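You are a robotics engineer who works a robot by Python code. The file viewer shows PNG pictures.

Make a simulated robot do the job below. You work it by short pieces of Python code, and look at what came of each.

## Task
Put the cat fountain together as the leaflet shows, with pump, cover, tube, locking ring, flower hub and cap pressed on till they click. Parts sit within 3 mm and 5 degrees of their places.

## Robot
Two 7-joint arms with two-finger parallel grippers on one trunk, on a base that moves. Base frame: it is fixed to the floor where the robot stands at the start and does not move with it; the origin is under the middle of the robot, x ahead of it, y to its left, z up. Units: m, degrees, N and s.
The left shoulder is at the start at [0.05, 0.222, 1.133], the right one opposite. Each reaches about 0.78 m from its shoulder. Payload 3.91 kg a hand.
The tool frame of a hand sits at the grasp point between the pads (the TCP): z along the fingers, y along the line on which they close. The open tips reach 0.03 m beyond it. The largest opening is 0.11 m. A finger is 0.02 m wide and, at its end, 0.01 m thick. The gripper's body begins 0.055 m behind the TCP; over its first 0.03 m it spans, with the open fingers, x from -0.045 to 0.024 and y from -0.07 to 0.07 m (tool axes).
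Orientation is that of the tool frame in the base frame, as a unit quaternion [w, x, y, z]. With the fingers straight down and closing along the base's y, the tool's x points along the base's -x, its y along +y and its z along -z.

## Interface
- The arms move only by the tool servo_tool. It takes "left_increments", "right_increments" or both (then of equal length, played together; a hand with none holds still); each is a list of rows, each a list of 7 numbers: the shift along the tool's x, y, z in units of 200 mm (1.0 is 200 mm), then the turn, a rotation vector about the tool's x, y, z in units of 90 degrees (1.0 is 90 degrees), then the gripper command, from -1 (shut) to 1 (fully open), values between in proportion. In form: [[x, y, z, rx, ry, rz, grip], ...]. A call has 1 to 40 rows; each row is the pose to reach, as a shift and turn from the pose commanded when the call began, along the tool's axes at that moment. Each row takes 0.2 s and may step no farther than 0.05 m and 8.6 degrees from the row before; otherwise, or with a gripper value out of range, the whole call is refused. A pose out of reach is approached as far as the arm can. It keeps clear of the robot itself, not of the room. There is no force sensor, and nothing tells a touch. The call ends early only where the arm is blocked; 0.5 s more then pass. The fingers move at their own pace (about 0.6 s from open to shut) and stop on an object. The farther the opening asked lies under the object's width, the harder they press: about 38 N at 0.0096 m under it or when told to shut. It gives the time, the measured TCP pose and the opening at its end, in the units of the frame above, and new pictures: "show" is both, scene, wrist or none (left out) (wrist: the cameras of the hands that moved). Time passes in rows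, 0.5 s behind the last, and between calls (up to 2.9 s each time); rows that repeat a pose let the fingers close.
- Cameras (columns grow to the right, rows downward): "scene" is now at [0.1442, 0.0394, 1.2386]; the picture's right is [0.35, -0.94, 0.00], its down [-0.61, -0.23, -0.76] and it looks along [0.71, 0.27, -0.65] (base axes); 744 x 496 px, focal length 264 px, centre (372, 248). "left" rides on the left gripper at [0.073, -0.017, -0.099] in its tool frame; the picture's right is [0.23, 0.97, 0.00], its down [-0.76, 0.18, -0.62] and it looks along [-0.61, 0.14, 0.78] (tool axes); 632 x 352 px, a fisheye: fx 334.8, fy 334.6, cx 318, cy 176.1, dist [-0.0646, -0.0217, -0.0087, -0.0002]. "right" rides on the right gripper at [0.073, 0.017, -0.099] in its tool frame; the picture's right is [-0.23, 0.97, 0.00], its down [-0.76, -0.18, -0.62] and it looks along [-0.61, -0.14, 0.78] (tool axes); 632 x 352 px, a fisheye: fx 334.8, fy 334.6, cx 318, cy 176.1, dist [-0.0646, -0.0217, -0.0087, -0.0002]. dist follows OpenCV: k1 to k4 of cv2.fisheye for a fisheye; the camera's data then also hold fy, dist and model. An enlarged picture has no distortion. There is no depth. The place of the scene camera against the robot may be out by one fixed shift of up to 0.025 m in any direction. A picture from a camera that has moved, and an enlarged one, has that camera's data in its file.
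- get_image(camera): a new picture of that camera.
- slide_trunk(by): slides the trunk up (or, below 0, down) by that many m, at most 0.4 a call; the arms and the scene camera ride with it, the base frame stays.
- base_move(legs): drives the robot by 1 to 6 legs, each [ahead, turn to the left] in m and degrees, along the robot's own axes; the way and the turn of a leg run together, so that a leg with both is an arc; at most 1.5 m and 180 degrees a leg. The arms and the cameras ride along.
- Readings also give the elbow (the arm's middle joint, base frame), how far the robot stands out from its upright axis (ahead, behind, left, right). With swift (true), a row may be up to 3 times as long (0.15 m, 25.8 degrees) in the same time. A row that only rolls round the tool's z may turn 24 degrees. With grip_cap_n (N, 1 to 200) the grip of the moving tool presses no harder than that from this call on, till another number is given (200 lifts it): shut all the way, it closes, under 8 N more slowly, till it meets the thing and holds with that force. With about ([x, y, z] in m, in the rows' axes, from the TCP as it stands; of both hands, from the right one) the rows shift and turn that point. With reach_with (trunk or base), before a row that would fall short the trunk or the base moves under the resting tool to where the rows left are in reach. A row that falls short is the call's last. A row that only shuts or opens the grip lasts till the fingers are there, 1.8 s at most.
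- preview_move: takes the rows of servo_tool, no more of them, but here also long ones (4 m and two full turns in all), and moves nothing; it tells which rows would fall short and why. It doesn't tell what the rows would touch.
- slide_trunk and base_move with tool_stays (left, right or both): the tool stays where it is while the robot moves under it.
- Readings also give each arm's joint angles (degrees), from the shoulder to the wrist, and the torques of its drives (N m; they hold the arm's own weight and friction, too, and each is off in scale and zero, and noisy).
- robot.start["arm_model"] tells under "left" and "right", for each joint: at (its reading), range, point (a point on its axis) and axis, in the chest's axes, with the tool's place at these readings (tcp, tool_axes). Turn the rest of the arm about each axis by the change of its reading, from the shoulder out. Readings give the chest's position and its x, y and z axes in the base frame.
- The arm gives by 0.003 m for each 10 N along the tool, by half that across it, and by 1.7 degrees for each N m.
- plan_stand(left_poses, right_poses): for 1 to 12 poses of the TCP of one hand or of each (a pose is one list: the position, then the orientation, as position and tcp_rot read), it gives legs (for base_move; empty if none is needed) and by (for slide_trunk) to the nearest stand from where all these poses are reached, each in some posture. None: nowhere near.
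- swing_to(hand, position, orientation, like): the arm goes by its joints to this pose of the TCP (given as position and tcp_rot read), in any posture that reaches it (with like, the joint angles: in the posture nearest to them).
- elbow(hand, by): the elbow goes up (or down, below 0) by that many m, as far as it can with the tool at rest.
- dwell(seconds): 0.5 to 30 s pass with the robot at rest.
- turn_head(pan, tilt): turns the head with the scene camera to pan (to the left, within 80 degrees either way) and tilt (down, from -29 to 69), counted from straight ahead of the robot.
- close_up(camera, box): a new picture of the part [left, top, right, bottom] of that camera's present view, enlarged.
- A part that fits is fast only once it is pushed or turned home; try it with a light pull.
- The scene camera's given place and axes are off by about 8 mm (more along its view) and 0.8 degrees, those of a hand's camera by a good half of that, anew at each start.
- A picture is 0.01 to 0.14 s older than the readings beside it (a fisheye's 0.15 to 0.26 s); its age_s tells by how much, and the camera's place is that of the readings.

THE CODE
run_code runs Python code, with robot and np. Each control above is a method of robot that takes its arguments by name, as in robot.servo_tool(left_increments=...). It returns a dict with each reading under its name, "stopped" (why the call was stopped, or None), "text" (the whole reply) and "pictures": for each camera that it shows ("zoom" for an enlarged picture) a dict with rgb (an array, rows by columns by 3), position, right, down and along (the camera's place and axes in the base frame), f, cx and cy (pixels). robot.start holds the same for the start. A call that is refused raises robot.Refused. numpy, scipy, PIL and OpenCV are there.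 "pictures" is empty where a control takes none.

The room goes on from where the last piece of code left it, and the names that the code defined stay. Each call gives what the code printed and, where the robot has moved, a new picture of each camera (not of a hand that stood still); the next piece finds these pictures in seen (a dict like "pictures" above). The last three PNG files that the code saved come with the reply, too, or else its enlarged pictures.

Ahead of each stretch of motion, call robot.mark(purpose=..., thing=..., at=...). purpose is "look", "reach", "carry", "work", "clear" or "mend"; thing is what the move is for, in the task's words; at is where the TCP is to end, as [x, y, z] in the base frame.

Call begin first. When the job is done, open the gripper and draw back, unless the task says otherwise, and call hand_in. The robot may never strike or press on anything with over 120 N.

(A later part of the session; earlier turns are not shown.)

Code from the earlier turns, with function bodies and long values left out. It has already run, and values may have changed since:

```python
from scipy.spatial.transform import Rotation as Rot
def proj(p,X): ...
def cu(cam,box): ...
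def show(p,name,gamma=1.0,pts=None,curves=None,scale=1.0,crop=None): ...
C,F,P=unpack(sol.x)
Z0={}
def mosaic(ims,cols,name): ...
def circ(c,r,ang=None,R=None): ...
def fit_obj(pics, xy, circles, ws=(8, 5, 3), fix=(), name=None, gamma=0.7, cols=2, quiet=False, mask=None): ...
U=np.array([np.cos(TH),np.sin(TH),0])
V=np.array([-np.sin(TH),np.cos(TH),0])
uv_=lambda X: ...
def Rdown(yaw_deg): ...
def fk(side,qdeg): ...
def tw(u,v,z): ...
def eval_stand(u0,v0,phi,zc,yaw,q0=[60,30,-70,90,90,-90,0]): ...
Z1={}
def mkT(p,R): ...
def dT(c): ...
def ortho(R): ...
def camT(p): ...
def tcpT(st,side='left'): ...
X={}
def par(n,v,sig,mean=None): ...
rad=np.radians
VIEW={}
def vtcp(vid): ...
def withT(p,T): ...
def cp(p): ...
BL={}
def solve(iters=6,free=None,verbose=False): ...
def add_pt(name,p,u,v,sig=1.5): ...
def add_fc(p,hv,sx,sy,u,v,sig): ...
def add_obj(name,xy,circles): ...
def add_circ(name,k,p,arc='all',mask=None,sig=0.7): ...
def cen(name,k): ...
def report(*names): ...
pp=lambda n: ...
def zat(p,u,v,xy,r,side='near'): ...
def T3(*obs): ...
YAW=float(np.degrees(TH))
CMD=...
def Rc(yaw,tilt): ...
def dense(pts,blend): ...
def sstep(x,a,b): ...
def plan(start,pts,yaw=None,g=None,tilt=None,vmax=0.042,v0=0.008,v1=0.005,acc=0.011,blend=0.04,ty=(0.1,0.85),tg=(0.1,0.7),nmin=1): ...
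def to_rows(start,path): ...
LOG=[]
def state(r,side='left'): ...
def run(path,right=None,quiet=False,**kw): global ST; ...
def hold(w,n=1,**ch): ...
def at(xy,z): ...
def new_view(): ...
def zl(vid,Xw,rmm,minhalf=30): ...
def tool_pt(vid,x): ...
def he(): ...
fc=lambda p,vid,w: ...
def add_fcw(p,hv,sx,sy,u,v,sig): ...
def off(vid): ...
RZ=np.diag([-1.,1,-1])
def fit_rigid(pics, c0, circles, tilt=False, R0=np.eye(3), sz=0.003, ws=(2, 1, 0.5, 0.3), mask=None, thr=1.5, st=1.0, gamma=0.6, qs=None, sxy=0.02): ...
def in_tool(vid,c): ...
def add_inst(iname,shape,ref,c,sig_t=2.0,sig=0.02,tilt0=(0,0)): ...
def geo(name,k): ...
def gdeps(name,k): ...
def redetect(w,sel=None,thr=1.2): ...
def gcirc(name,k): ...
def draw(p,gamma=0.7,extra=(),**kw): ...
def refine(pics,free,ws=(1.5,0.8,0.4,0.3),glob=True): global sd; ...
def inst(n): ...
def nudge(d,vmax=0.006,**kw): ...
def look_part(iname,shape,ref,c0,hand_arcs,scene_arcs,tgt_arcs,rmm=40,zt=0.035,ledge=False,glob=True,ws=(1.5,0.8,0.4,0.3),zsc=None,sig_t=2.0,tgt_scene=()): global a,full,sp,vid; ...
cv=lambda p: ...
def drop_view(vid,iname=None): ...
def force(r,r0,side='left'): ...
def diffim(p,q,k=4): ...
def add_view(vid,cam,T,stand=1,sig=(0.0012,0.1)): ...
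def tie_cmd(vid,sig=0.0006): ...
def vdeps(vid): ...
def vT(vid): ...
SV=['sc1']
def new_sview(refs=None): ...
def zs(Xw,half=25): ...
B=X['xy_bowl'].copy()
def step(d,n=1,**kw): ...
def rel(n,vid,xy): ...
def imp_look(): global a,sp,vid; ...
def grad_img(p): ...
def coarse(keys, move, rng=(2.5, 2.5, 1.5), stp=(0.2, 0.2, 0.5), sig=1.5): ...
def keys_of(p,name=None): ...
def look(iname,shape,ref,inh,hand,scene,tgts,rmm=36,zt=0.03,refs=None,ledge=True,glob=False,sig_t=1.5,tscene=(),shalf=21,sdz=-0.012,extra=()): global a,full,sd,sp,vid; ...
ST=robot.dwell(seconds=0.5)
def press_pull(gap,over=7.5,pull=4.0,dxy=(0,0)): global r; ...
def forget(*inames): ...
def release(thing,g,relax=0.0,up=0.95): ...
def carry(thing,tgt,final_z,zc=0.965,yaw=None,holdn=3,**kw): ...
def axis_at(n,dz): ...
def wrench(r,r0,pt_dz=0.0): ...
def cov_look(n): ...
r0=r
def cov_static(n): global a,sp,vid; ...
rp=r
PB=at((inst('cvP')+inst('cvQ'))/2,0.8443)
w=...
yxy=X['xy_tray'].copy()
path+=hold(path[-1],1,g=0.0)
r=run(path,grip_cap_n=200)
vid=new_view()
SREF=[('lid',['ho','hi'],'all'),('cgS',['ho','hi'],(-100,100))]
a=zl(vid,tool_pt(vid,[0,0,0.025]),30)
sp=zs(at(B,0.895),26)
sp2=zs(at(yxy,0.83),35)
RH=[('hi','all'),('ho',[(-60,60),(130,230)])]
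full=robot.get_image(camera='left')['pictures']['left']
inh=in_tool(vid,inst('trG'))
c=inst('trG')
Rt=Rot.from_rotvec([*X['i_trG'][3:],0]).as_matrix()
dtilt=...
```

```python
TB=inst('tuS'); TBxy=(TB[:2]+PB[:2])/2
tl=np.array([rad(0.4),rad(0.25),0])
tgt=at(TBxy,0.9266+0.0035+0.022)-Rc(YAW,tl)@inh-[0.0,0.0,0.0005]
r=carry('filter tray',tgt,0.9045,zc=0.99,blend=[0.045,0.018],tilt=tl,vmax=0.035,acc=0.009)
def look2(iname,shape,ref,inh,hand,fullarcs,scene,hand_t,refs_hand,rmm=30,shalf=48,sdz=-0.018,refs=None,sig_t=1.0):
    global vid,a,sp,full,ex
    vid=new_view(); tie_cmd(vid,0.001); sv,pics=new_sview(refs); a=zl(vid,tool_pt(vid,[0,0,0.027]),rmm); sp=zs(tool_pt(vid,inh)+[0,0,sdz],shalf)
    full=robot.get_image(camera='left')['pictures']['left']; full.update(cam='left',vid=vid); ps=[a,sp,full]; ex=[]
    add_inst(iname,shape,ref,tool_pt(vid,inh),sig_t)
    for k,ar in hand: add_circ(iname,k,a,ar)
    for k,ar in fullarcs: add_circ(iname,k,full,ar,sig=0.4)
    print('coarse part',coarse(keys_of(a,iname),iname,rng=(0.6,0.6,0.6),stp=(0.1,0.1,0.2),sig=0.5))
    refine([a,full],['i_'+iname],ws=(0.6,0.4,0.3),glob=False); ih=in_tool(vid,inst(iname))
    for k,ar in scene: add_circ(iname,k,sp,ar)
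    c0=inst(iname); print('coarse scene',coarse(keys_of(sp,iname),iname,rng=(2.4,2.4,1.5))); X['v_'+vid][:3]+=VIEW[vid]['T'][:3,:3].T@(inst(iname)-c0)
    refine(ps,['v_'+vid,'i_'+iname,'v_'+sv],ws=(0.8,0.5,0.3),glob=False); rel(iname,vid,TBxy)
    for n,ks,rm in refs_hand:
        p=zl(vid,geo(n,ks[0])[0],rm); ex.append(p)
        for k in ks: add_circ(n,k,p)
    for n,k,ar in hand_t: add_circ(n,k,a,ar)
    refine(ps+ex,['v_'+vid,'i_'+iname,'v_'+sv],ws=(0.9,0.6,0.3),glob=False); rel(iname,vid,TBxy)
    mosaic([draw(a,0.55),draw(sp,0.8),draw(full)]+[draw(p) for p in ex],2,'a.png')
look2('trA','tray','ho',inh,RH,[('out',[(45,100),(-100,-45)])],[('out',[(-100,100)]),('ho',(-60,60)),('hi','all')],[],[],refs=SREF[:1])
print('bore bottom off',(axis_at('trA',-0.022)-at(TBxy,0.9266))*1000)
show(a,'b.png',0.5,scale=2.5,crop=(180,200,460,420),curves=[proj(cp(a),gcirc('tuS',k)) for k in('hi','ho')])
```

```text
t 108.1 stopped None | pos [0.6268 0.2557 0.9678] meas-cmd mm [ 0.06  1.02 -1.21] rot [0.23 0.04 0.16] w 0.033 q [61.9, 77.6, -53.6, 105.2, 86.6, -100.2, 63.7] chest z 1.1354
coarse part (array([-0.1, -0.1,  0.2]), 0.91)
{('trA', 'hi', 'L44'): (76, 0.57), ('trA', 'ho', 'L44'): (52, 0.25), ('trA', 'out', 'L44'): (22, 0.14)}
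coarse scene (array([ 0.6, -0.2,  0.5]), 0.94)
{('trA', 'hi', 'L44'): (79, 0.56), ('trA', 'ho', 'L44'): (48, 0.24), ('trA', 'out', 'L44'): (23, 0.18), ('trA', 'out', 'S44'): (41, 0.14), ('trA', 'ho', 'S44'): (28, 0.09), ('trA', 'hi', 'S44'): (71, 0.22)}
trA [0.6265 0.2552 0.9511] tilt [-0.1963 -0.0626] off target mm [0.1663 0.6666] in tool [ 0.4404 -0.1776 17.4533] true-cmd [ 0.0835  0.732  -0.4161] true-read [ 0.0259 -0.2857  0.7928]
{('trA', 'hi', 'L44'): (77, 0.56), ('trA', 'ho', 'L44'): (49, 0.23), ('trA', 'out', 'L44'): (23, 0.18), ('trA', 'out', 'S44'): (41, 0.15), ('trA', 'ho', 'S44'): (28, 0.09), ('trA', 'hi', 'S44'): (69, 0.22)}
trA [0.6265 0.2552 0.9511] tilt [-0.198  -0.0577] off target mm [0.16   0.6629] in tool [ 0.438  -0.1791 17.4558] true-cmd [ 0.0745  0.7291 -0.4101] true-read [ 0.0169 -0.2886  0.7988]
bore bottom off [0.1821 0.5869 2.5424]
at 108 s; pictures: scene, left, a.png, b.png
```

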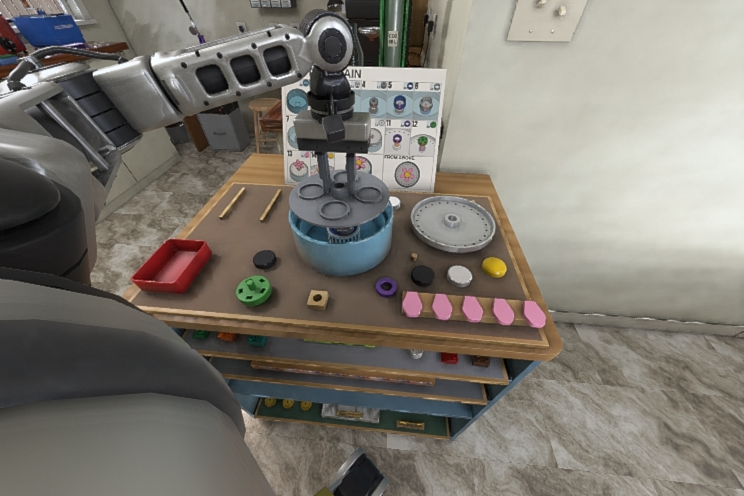

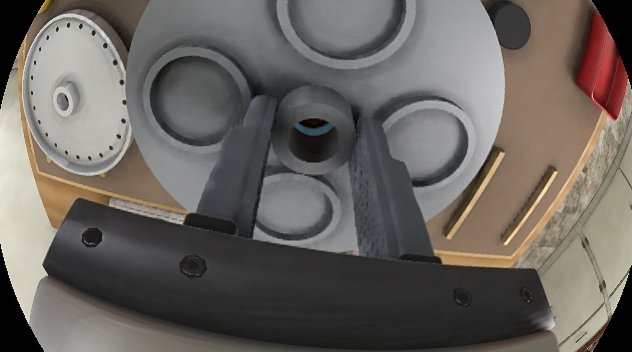

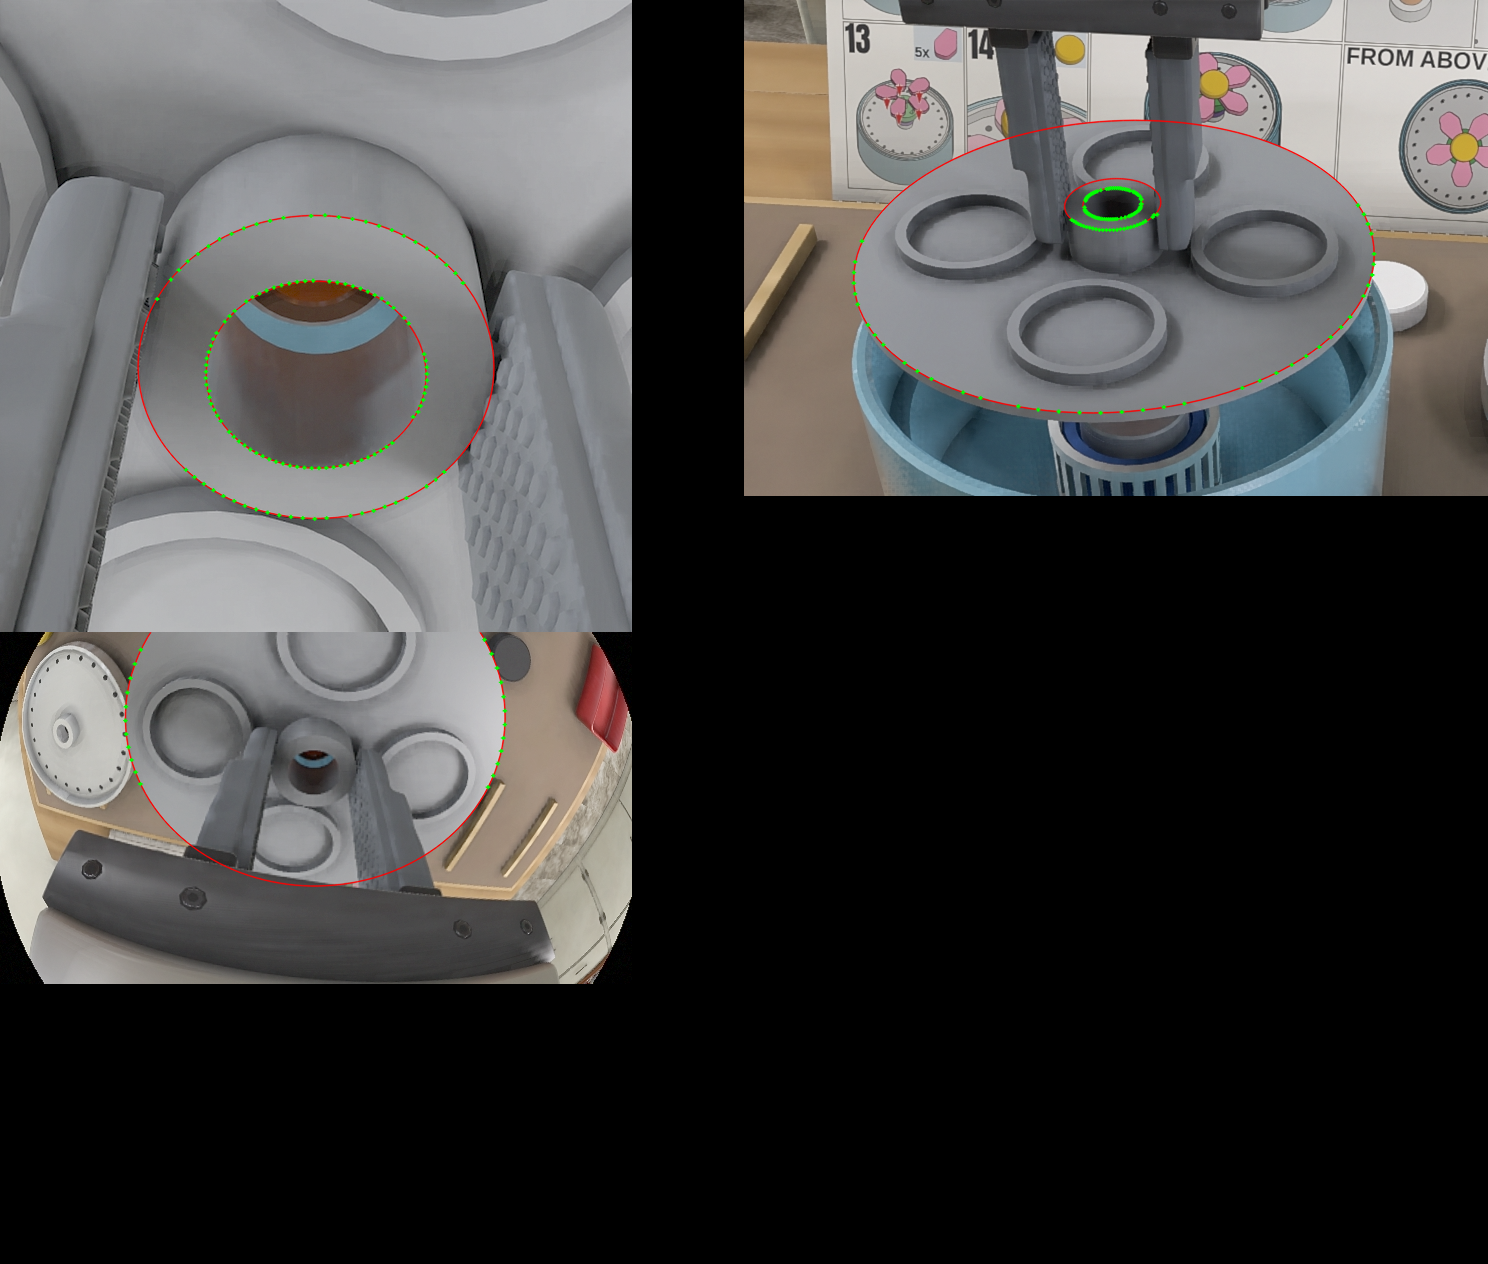

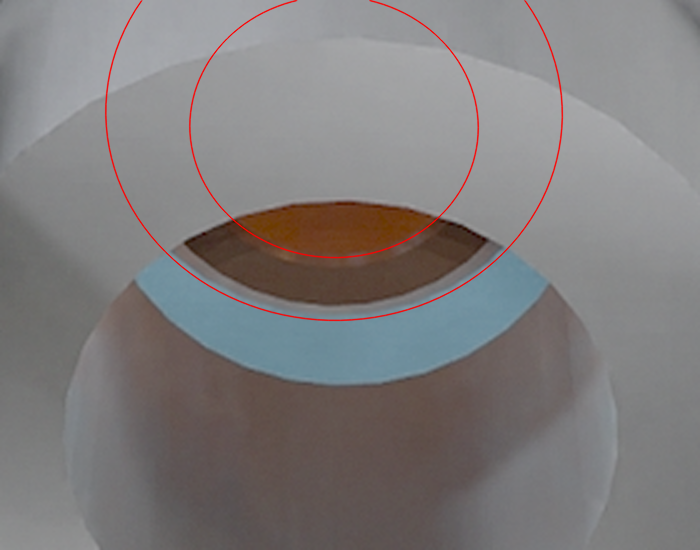

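```python
r0=ST; p0=CMD['left']['p']+[-0.0001,-0.0005,0]; inh=in_tool(vid,inst('trA'))
def stages(p0,sts,r0,fz=-3,fl=4):
    global r
    for ds in sts:
        r=run([dict(CMD['left'],p=p0-[0,0,d/1000]) for d in ds]); f=force(r,r0); print(f); r0=r if abs(f).max()<1.0 else r0
        if f[2]<fz or np.hypot(f[0],f[1])>fl or r['left_position'][2]-CMD['left']['p'][2]>0.0035: return False
    return True
ok=stages(p0,[(1.5,3.5,6,8.5),(14,21,28,35)],r0)
if ok: r=run([dict(CMD['left'],p=p0-[0,0,d/1000]) for d in (42,50,56,60.5,63,64.5,64.5,64.5,64.5)]); print(force(r,LOG[-2][1]))
look2('trB','tray','ho',inh,[('ho',(-60,60))],[('out',[(45,100),(-100,-45)])],[('out',[(115,150),(210,245)]),('ho',(-60,60))],[],[],refs=SREF[:1])
```

```text
t 109.3 stopped None | pos [0.6284 0.2553 0.96  ] meas-cmd mm [ 1.76  1.12 -0.51] rot [0.23 0.04 0.05] w 0.033 q [60.9, 77.8, -54.0, 105.6, 86.2, -98.9, 63.9] chest z 1.1354
[ 0.6  0.7 -0.8]
t 110.5 stopped None | pos [0.6253 0.2544 0.9356] meas-cmd mm [-1.34  0.22  1.59] rot [ 0.27 -0.18  0.16] w 0.033 q [57.7, 78.2, -55.4, 106.1, 84.4, -94.5, 64.0] chest z 1.1354
[-3.1 -1.4 -0.2]
t 112.3 stopped None | pos [0.6261 0.2545 0.9048] meas-cmd mm [-0.54  0.32  0.29] rot [ 0.27 -0.18  0.16] w 0.033 q [54.3, 77.7, -57.1, 105.4, 82.3, -89.9, 63.8] chest z 1.1354
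[-0.1 -0.2  1.1]
coarse part (array([ 0.1,  0.1, -0.2]), 0.86)
{('trB', 'ho', 'L45'): (29, 0.22), ('trB', 'out', 'L45'): (18, 0.2)}
coarse scene (array([-0.2,  0. ,  0. ]), 0.88)
{('trB', 'ho', 'L45'): (28, 0.26), ('trB', 'out', 'L45'): (19, 0.28), ('trB', 'out', 'S45'): (14, 0.14), ('trB', 'ho', 'S45'): (26, 0.11)}
trB [0.6258 0.2542 0.8869] tilt [-0.2217 -0.2926] off target mm [-0.4421 -0.3384] in tool [ 0.3232 -0.1777 17.6797] true-cmd [-0.606   0.1567  0.1116] true-read [-0.0636 -0.161  -0.1795]
{('trB', 'ho', 'L45'): (29, 0.24), ('trB', 'out', 'L45'): (18, 0.25), ('trB', 'out', 'S45'): (13, 0.11), ('trB', 'ho', 'S45'): (25, 0.09)}
trB [0.6259 0.2542 0.8869] tilt [-0.2218 -0.2933] off target mm [-0.4117 -0.3179] in tool [ 0.3123 -0.1738 17.7013] true-cmd [-0.584   0.1709  0.1077] true-read [-0.0416 -0.1468 -0.1834]
at 112 s; pictures: scene, left, a.png
```

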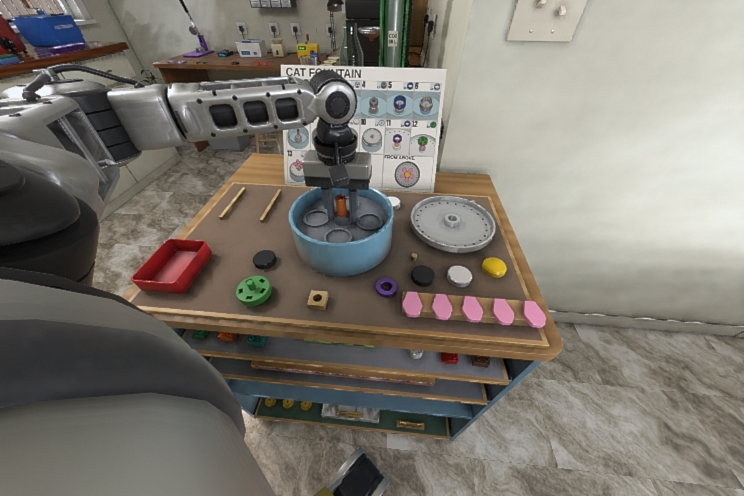

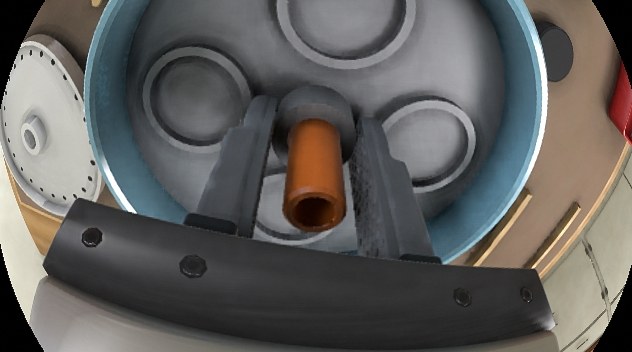

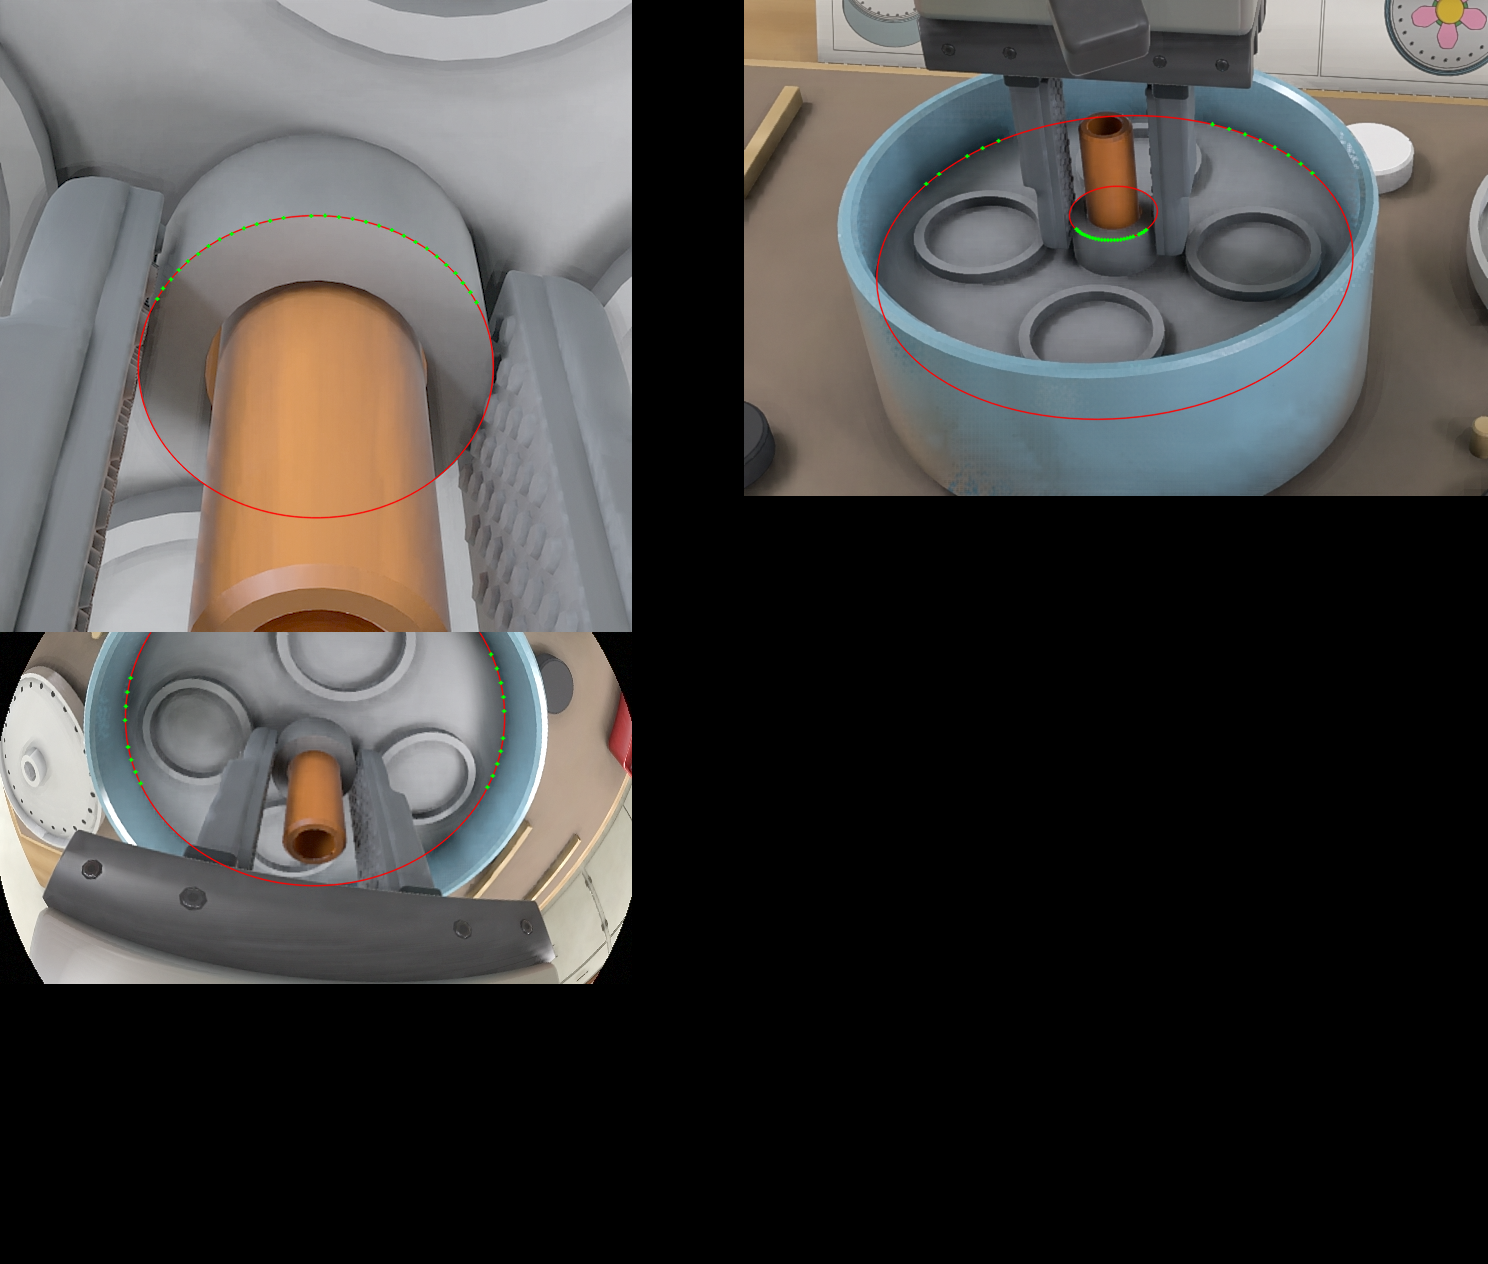

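```python
TRc=inst('trB')
# ring shape from the pictures of the tray at rest
rp=[Z0['tray'][1],Z1['tray']['scene'],Z0['tray'][0]]
for nm,d in dict(F=-U,Bk=U,L=V,R=-V).items():
    c0=X['xy_tray']+0.055*d[:2]
    o=fit_obj(rp,c0,[[0.0228,0.829,'all' if nm!='Bk' else (60,300)],[0.0265,0.829,'all' if nm!='Bk' else (60,300)]],name=nm,ws=(5,3,2)); dd=o['x'][:2]-X['xy_tray']; print(uv_(dd)*1000)
mosaic(o['ims'],2,'a.png')
PADS={}
for nm,pics,c in [('padL',Z0['padL']+[Z1['padL']['scene']],pp('padL')),('padR',Z0['padR']+list(Z1['padR'].values()),pp('padR')),('white',Z0['white']+list(Z1['white'].values()),pp('white')),('pad2',list(Z1['pad2'].values()),P['pad2'])]:
    arcs=lambda ar:{k:ar for k in range(len(pics))}
    if nm=='pad2': cs=[[0.0219,0.8225,{0:'all',1:(150,290)}],[0.0219,0.8115,{0:(-50,50)}]]
    else: cs=[[0.0219,0.8225,'all'],[0.0219,0.8115,(-55,55)]]
    o=fit_obj(pics,c[:2],cs,name=nm,ws=(12,8,5,3),fix=['r','z'] if nm=='pad2' else ()); PADS[nm]=o; print(uv_(o['x'][:2]))
mosaic(PADS['white']['ims'][:4]+PADS['pad2']['ims'],3,'b.png')
```

```text
F xy [0.5856 0.5118] (r 22.40 z 829.2) (r 26.38 z 829.2) med res 0.07
[-53.8468  -0.0316]
Bk xy [0.6861 0.551 ] (r 22.38 z 829.0) (r 26.38 z 829.0) med res 0.07
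[54.0608  0.0628]
L xy [0.6162 0.5816] (r 22.38 z 829.1) (r 26.36 z 829.0) med res 0.08
[-0.036  53.8795]
R xy [0.6555 0.4812] (r 22.39 z 829.1) (r 26.41 z 829.1) med res 0.08
[  0.1901 -53.8714]
padL xy [0.502  0.3668] (r 21.75 z 823.1) (r 22.40 z 812.8) med res 0.40
[0.6008 0.1598]
padR xy [0.6054 0.0682] (r 21.71 z 823.6) (r 21.93 z 812.3) med res 0.36
[ 0.5889 -0.156 ]
white xy [0.636  0.0058] (r 21.96 z 823.4) (r 21.92 z 812.6) med res 0.22
[ 0.5948 -0.2253]
pad2 xy [0.7957 0.2164] (r 21.90 z 822.5) (r 21.90 z 811.5) med res 0.27
[ 0.82   -0.0869]
at 112 s; pictures: a.png
```

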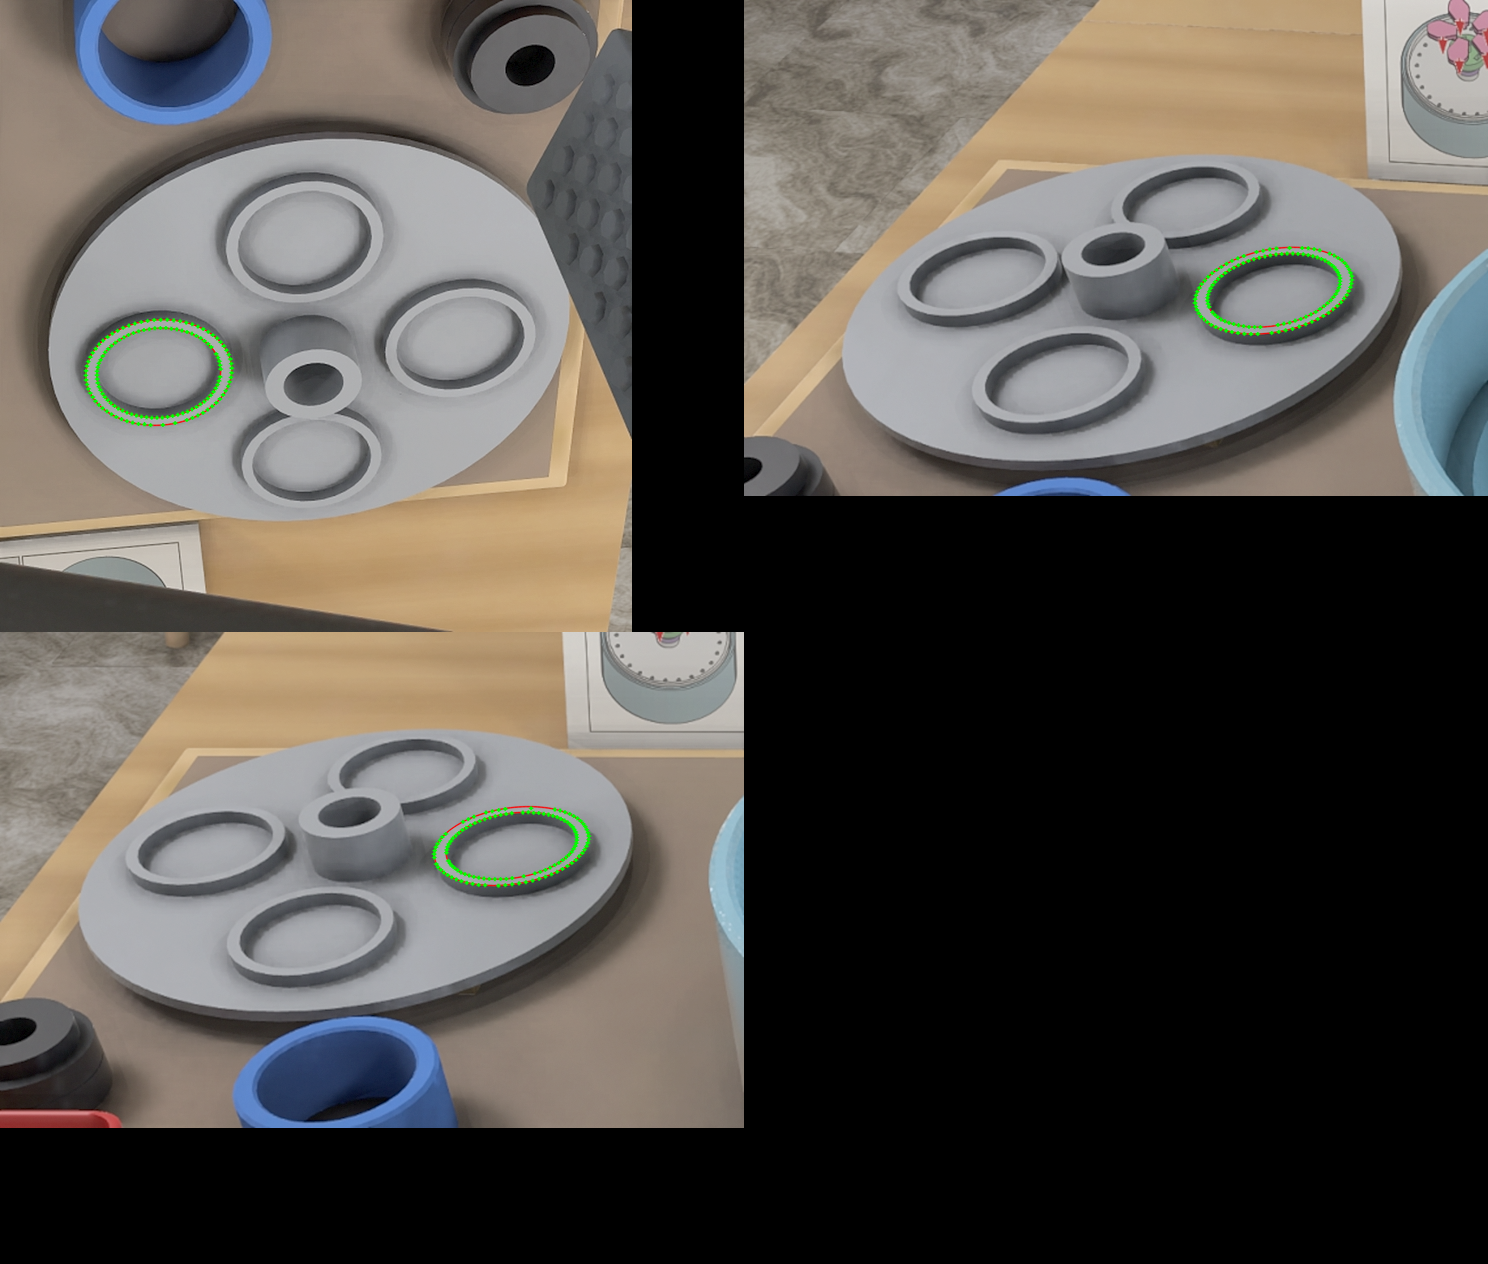

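```python
forget('trG','trA','trB')
for v in ('L43','L44','L45','S44','S45'): drop_view(v)
BL.pop(('cmd','L43'),None);BL.pop(('cmd','L44'),None);BL.pop(('cmd','L45'),None)
par('pad.rim',[0.0219,0.8234],1e-6); par('pad.bot',[0.0219,0.8121],1e-6); par('rg.hi',[0.02239,0.829],1e-6); par('rg.ho',[0.02638,0.829],1e-6)
PDH=[('rim',[(-70,70),(115,245)]),('bot',(-50,50))]
def pick(thing,xy,zg,gopen,zc,yaw=YAW,cap=20,blend=(0.018,0.05),tg=(0.3,0.7),ty=(0.15,0.75),tilt=(0,0,0),via=()):
    robot.mark(purpose='reach',thing=thing,at=[float(xy[0]),float(xy[1]),float(zg)])
    pts=[at(CMD['left']['p'],zc)]+list(via)+[at(xy,zc if not via else via[-1][2]),at(xy,zg)]
    bl=[blend[0]]+[0.05]*len(via)+[blend[1]]
    path=plan(CMD['left'],pts,g=gopen,yaw=yaw,tilt=tilt,blend=bl,tg=tg,ty=ty,v1=0.004)
    path+=hold(path[-1],1,g=0.0)
    return run(path,grip_cap_n=cap)
def in_hand(iname,shape,ref,c_tool,arcs,rmm=32,zt=0.026,rng=(3,1.5,2.5),gamma=0.6):
    global vid,a,inh
    vid=new_view(); a=zl(vid,tool_pt(vid,[0,0,zt]),rmm); add_inst(iname,shape,ref,tool_pt(vid,c_tool),0.7)
    for k,ar in arcs: add_circ(iname,k,a,ar)
    print(coarse(keys_of(a),iname,rng=rng)); refine([a],['i_'+iname],ws=(0.4,0.3),glob=False)
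    inh=in_tool(vid,inst(iname)); print('in hand',inh*1000,'tilt',np.degrees(X['i_'+iname][3:])); im=draw(a,gamma); forget(iname); return im
release('filter tray',0.046,up=0.975)
r=pick('black pad',PADS['padL']['x'][:2],0.8467,0.060,0.975,blend=(0.012,0.06))
im=in_hand('pG','pad','rim',[0,0,0.0233],PDH)
sv,pics=new_sview(SREF[:1]); sp=zs(at(B,0.878),42)
RING={}
for nm,d in dict(F=-U,Bk=U,L=V,R=-V).items():
    add_inst('rg'+nm,'rg','hi',at(TRc[:2]+0.0539*d[:2],0.8738),0.1,sig=[0.002,0.002,0.0002])
    ar={'F':(70,290),'Bk':[(40,140),(220,320)],'L':'all','R':'all'}[nm]
    for k in('hi','ho'): add_circ('rg'+nm,k,sp,ar)
refine([sp],['i_rg'+n for n in('F','Bk','L','R')],ws=(1.2,0.7,0.4),glob=False)
for nm in('F','Bk','L','R'): print(nm,inst('rg'+nm),uv_(inst('rg'+nm)-TRc)*1000)
mosaic([im,draw(sp)],2,'a.png')
```

```text
t 116.7 stopped None | pos [0.5024 0.3665 0.8502] meas-cmd mm [ 0.41 -0.31  3.5 ] rot [-0.04  0.23  0.16] w 0.0426 q [51.9, 108.8, -81.5, 119.4, 86.5, -60.3, 50.8] chest z 1.1349
(array([-0.6, -0.7, -2.5]), 0.84)
{('pG', 'rim', 'L46'): (49, 0.36), ('pG', 'bot', 'L46'): (17, 0.33)}
in hand [-0.062  -0.2787 27.4468] tilt [ 0.2396 -0.235 ]
{('rgF', 'hi', 'S46'): (52, 0.05), ('rgF', 'ho', 'S46'): (50, 0.09), ('rgBk', 'hi', 'S46'): (26, 0.06), ('rgBk', 'ho', 'S46'): (40, 0.11), ('rgL', 'hi', 'S46'): (88, 0.06), ('rgL', 'ho', 'S46'): (83, 0.08), ('rgR', 'hi', 'S46'): (88, 0.07), ('rgR', 'ho', 'S46'): (86, 0.13)}
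F [0.5755 0.2342 0.8738] [-54.201   -0.3653]
Bk [0.6758 0.2733 0.8738] [53.4896 -0.2801]
L [0.606  0.3039 0.8738] [-0.5104 53.5575]
R [0.6453 0.2036 0.8738] [ -0.2354 -54.2346]
at 117 s; pictures: scene, left, a.png
```

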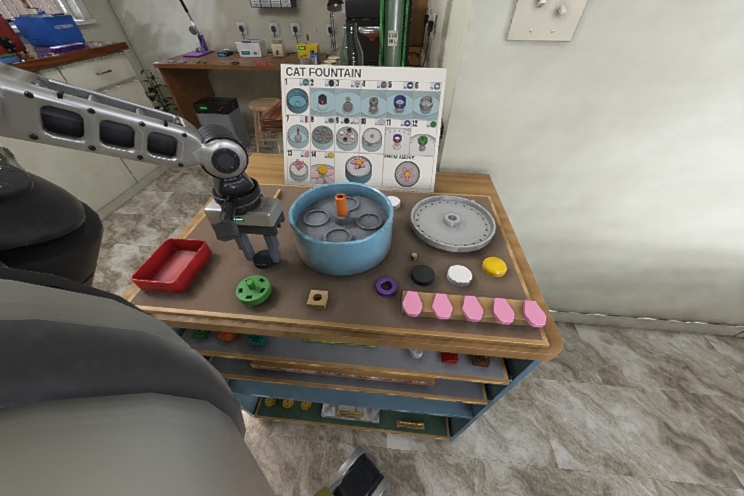

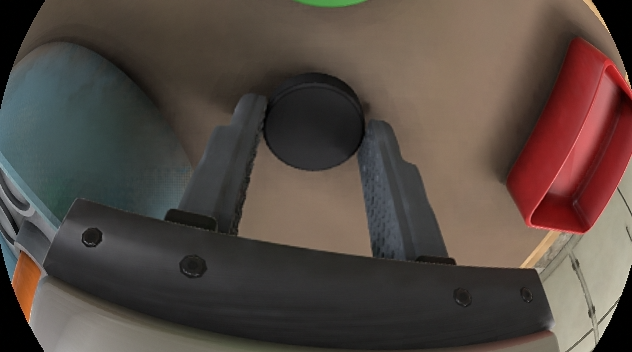

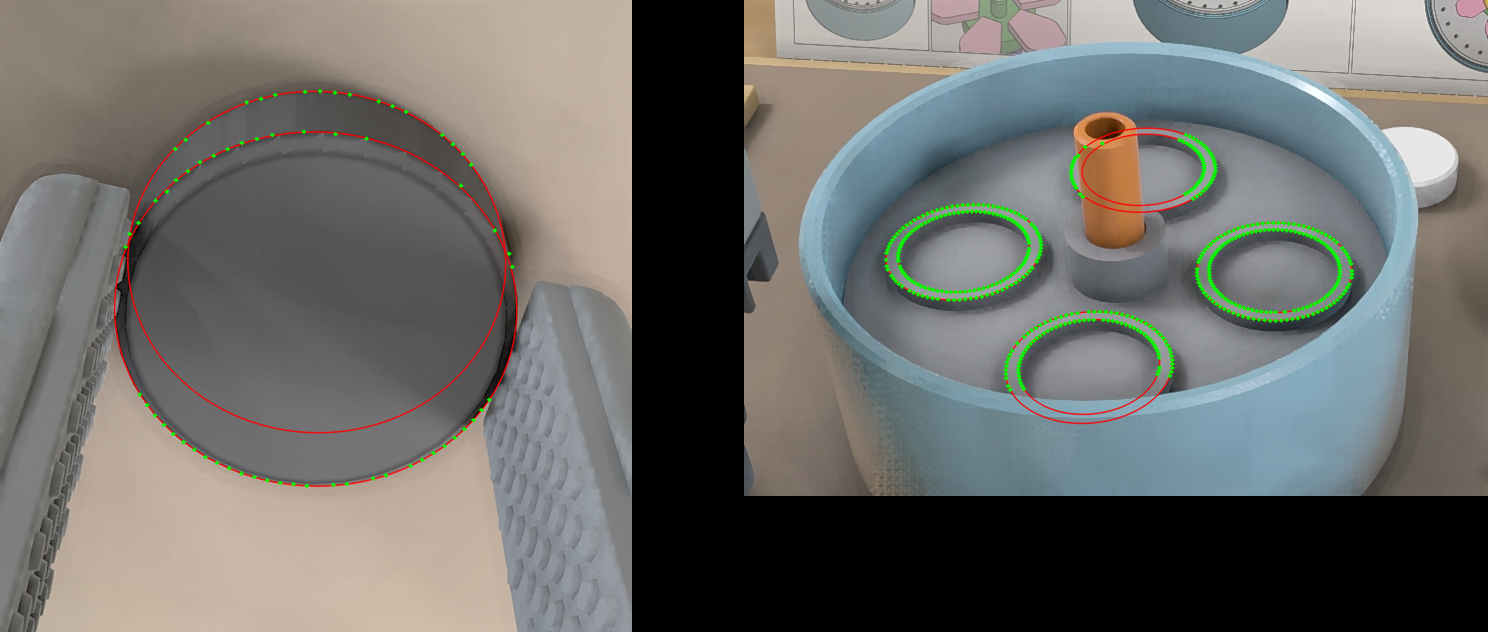

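```python
robot.mark(purpose='mend',thing='black pad',at=[float(v) for v in CMD['left']['p']])
w=dict(CMD['left'])
r=run([dict(w,g=0.052),dict(w,g=0.052),dict(w,g=0.0)])
im=in_hand('pG','pad','rim',[0,0,0.024],PDH); mosaic([im],1,'a.png')
def pick(thing,xy,zg,gopen,zc,yaw=YAW,cap=20,blend=(0.018,0.05),tg=(0.3,0.7),ty=(0.15,0.75),tilt=(0,0,0),via=(),close=True):
    robot.mark(purpose='reach',thing=thing,at=[float(xy[0]),float(xy[1]),float(zg)])
    pts=[at(CMD['left']['p'],zc)]+list(via)+[at(xy,zc if not via else via[-1][2]),at(xy,zg)]
    bl=[blend[0]]+[0.05]*len(via)+[blend[1]]
    path=plan(CMD['left'],pts,g=gopen,yaw=yaw,tilt=tilt,blend=bl,tg=tg,ty=ty,v1=0.002,acc=0.009)
    path+=hold(path[-1],1)
    path+=hold(path[-1],1,g=0.0) if close else hold(path[-1],2)
    return run(path,grip_cap_n=cap)
```

```text
t 118.1 stopped None | pos [0.5025 0.3664 0.8502] meas-cmd mm [ 0.51 -0.41  3.5 ] rot [-0.04  0.23  0.16] w 0.0426 q [51.9, 108.8, -81.5, 119.4, 86.4, -60.3, 50.8] chest z 1.1349
(array([-0.4, -0.3, -2.5]), 0.88)
{('pG', 'rim', 'L47'): (51, 0.52), ('pG', 'bot', 'L47'): (23, 0.23)}
in hand [-0.0966 -0.1643 27.5698] tilt [ 0.3155 -0.5425]
at 118 s; pictures: scene, a.png
```

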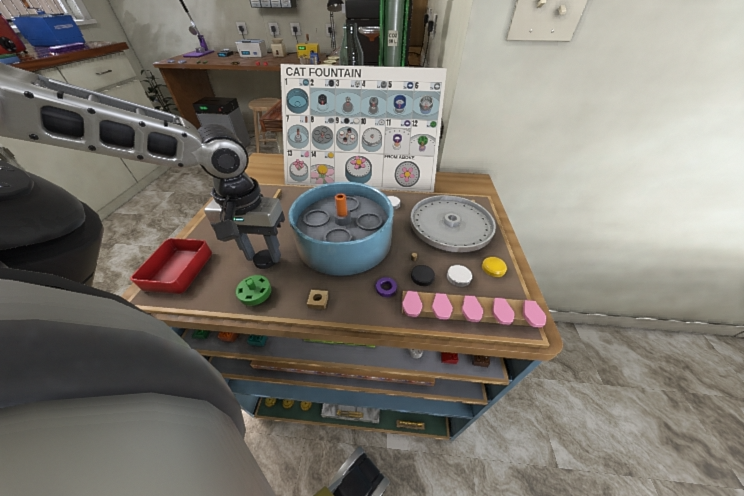

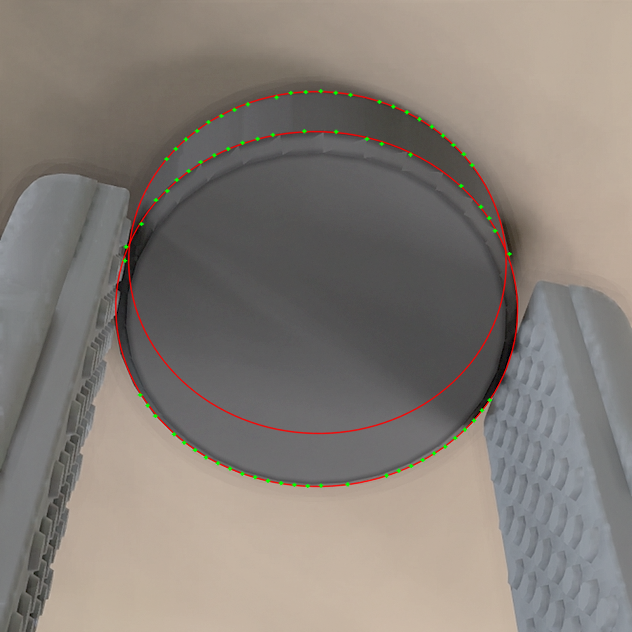

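```python
p=cu('scene',[240,185,320,238]); p['vid']=SV[0]
T=vtcp(vid); box=[tool_pt(vid,[x,y,z]) for x,y,z in [(0.024,-0.07,-0.055),(-0.045,-0.07,-0.055),(-0.045,0.07,-0.055),(0.024,0.07,-0.055),(0.024,-0.07,-0.055)]]
show(p,'a.png',0.7,scale=1.6,curves=[proj(cp(p),box),(proj(cp(p),circ(at(B,0.8965),0.1)),(255,255,0))])
print([np.round(np.linalg.norm(b[:2]-B),3) for b in box],box[0][2])
for i in (-4,-3,-2,-1): print(LOG[i][1]['left_joint torques'],LOG[i][1]['left_joint angles'])
print([ (r_['t'],np.round((np.array(r_['left_position'])-c['p'])[2]*1000,1),r_['chest position'][2]) for c,r_ in LOG])
pp_,RR,_,_=fk('left',ST['left_joint angles']); print(np.array(ST['chest position'])+np.array(ST['chest axes']).T@pp_,ST['left_position'],CMD['left']['p'])
```

```text
[np.float64(0.126), np.float64(0.085), np.float64(0.221), np.float64(0.24), np.float64(0.126)] 0.905241810830172
[7.29, 5.58, 6.88, 1.73, 0.58, -0.16, -0.01] [54.3, 77.7, -57.1, 105.4, 82.3, -89.9, 63.8]
[8.15, 5.65, 7.16, 0.78, 0.11, -0.15, -0.05] [54.3, 77.5, -57.1, 104.9, 82.7, -90.1, 63.5]
[1.63, 7.14, 6.1, 0.58, 0.06, -0.13, -0.01] [51.9, 108.8, -81.5, 119.4, 86.5, -60.3, 50.8]
[1.61, 7.0, 5.98, 0.51, 0.06, -0.09, 0.01] [51.9, 108.8, -81.5, 119.4, 86.4, -60.3, 50.8]
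[(6.3, np.float64(-1.3), 1.1329), (8.2, np.float64(1.2), 1.1329), (11.9, np.float64(0.0), 1.1329), (12.5, np.float64(-0.6), 1.1329), (14.7, np.float64(7.3), 1.1336), (15.8, np.float64(-2.2), 1.1337), (16.5, np.float64(-4.2), 1.1337), (17.4, np.float64(-1.2), 1.1338), (19.8, np.float64(0.4), 1.1356), (22.2, np.float64(0.1), 1.1356), (24.8, np.float64(0.1), 1.1332), (25.9, np.float64(-0.3), 1.1332), (26.6, np.float64(-0.3), 1.1332), (28.1, np.float64(-0.8), 1.1332), (28.7, np.float64(-0.9), 1.1332), (33.3, np.float64(-1.5), 1.1332), (37.0, np.float64(0.4), 1.1331), (38.4, np.float64(0.8), 1.1331), (39.5, np.float64(0.9), 1.1331), (40.4, np.float64(8.7), 1.1333), (41.5, np.float64(-2.8), 1.1322), (42.4, np.float64(0.6), 1.1324), (46.2, np.float64(0.9), 1.1323), (49.7, np.float64(0.8), 1.1318), (51.2, np.float64(0.9), 1.1317), (52.9, np.float64(1.9), 1.1318), (53.5, np.float64(1.7), 1.1317), (57.5, np.float64(1.7), 1.1344), (60.6, np.float64(-0.2), 1.1324), (61.7, np.float64(1.9), 1.1324), (63.4, np.float64(2.0), 1.1322), (64.3, np.float64(1.2), 1.1327), (67.5, np.float64(2.4), 1.133), (70.4, np.float64(1.2), 1.1336), (71.7, np.float64(0.2), 1.1336), (72.8, np.float64(8.1), 1.1339), (73.9, np.float64(0.0), 1.1331), (75.4, np.float64(1.5), 1.1331), (76.9, np.float64(1.9), 1.1331), (78.0, np.float64(1.4), 1.1331), (78.9, np.float64(8.1), 1.1333), (80.2, np.float64(0.4), 1.1338), (81.6, np.float64(0.6), 1.1338), (84.3, np.float64(1.8), 1.1338), (85.6, np.float64(-0.4), 1.1338), (87.1, np.float64(13.9), 1.1333), (88.0, np.float64(4.0), 1.1327), (89.3, np.float64(0.9), 1.1335), (92.0, np.float64(0.1), 1.1355), (93.5, np.float64(1.4), 1.1353), (95.9, np.float64(10.7), 1.1351), (97.4, np.float64(0.5), 1.1351), (98.2, np.float64(0.6), 1.1351), (99.3, np.float64(-1.6), 1.1352), (100.2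, np.float64(1.4), 1.1361), (104.2, np.float64(-0.4), 1.1361), (108.1, np.float64(-1.2), 1.1354), (109.3, np.float64(-0.5), 1.1354), (110.5, np.float64(1.6), 1.1354), (112.3, np.float64(0.3), 1.1354), (112.9, np.float64(0.2), 1.1354), (116.7, np.float64(3.5), 1.1349), (118.1, np.float64(3.5), 1.1349)]
[0.5018 0.3667 0.8499] [0.5025, 0.3664, 0.8502] [0.502  0.3668 0.8467]
at 118 s; pictures: a.png
```

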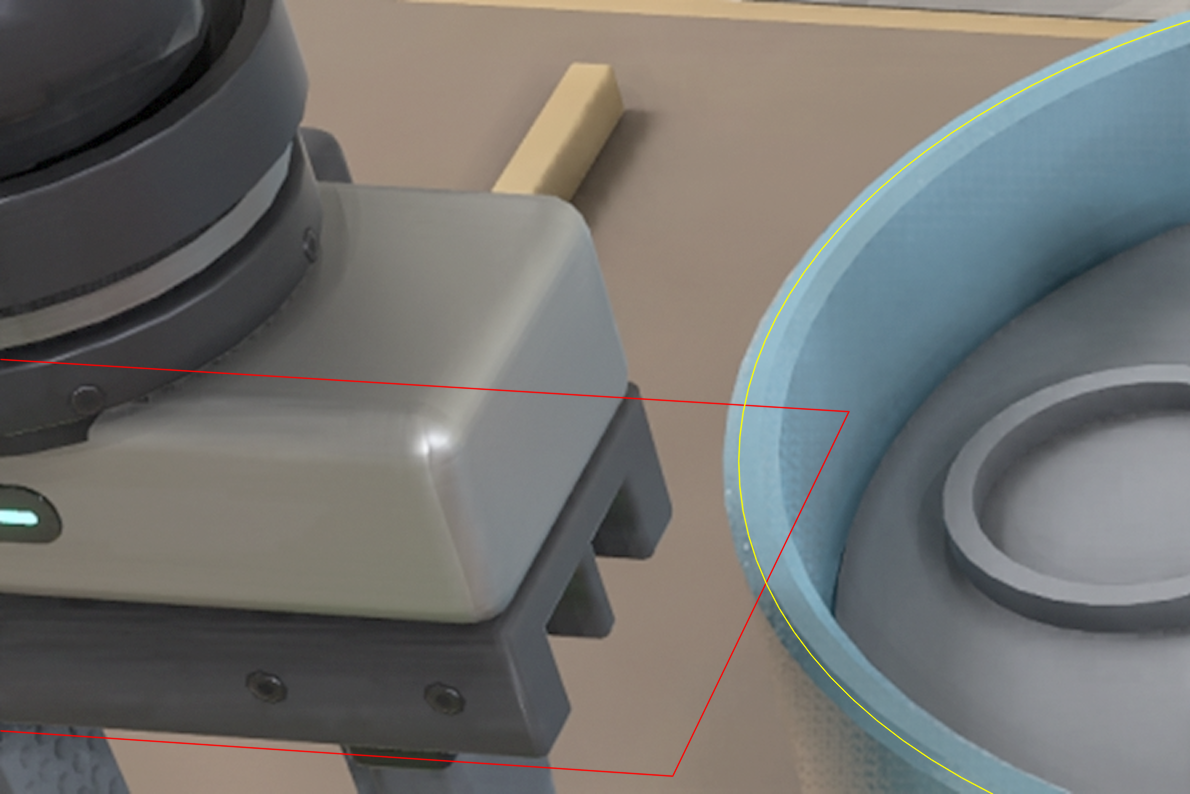

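```python
import inspect
from PIL import Image
p=robot.get_image(camera='scene')['pictures']['scene']; Image.fromarray(p['rgb']).resize((1488,992),Image.LANCZOS).save('s.png')
p=robot.get_image(camera='left')['pictures']['left']; Image.fromarray(p['rgb']).resize((1264,704),Image.LANCZOS).save('l.png')
```

```text
at 118 s; pictures: s.png, l.png
```

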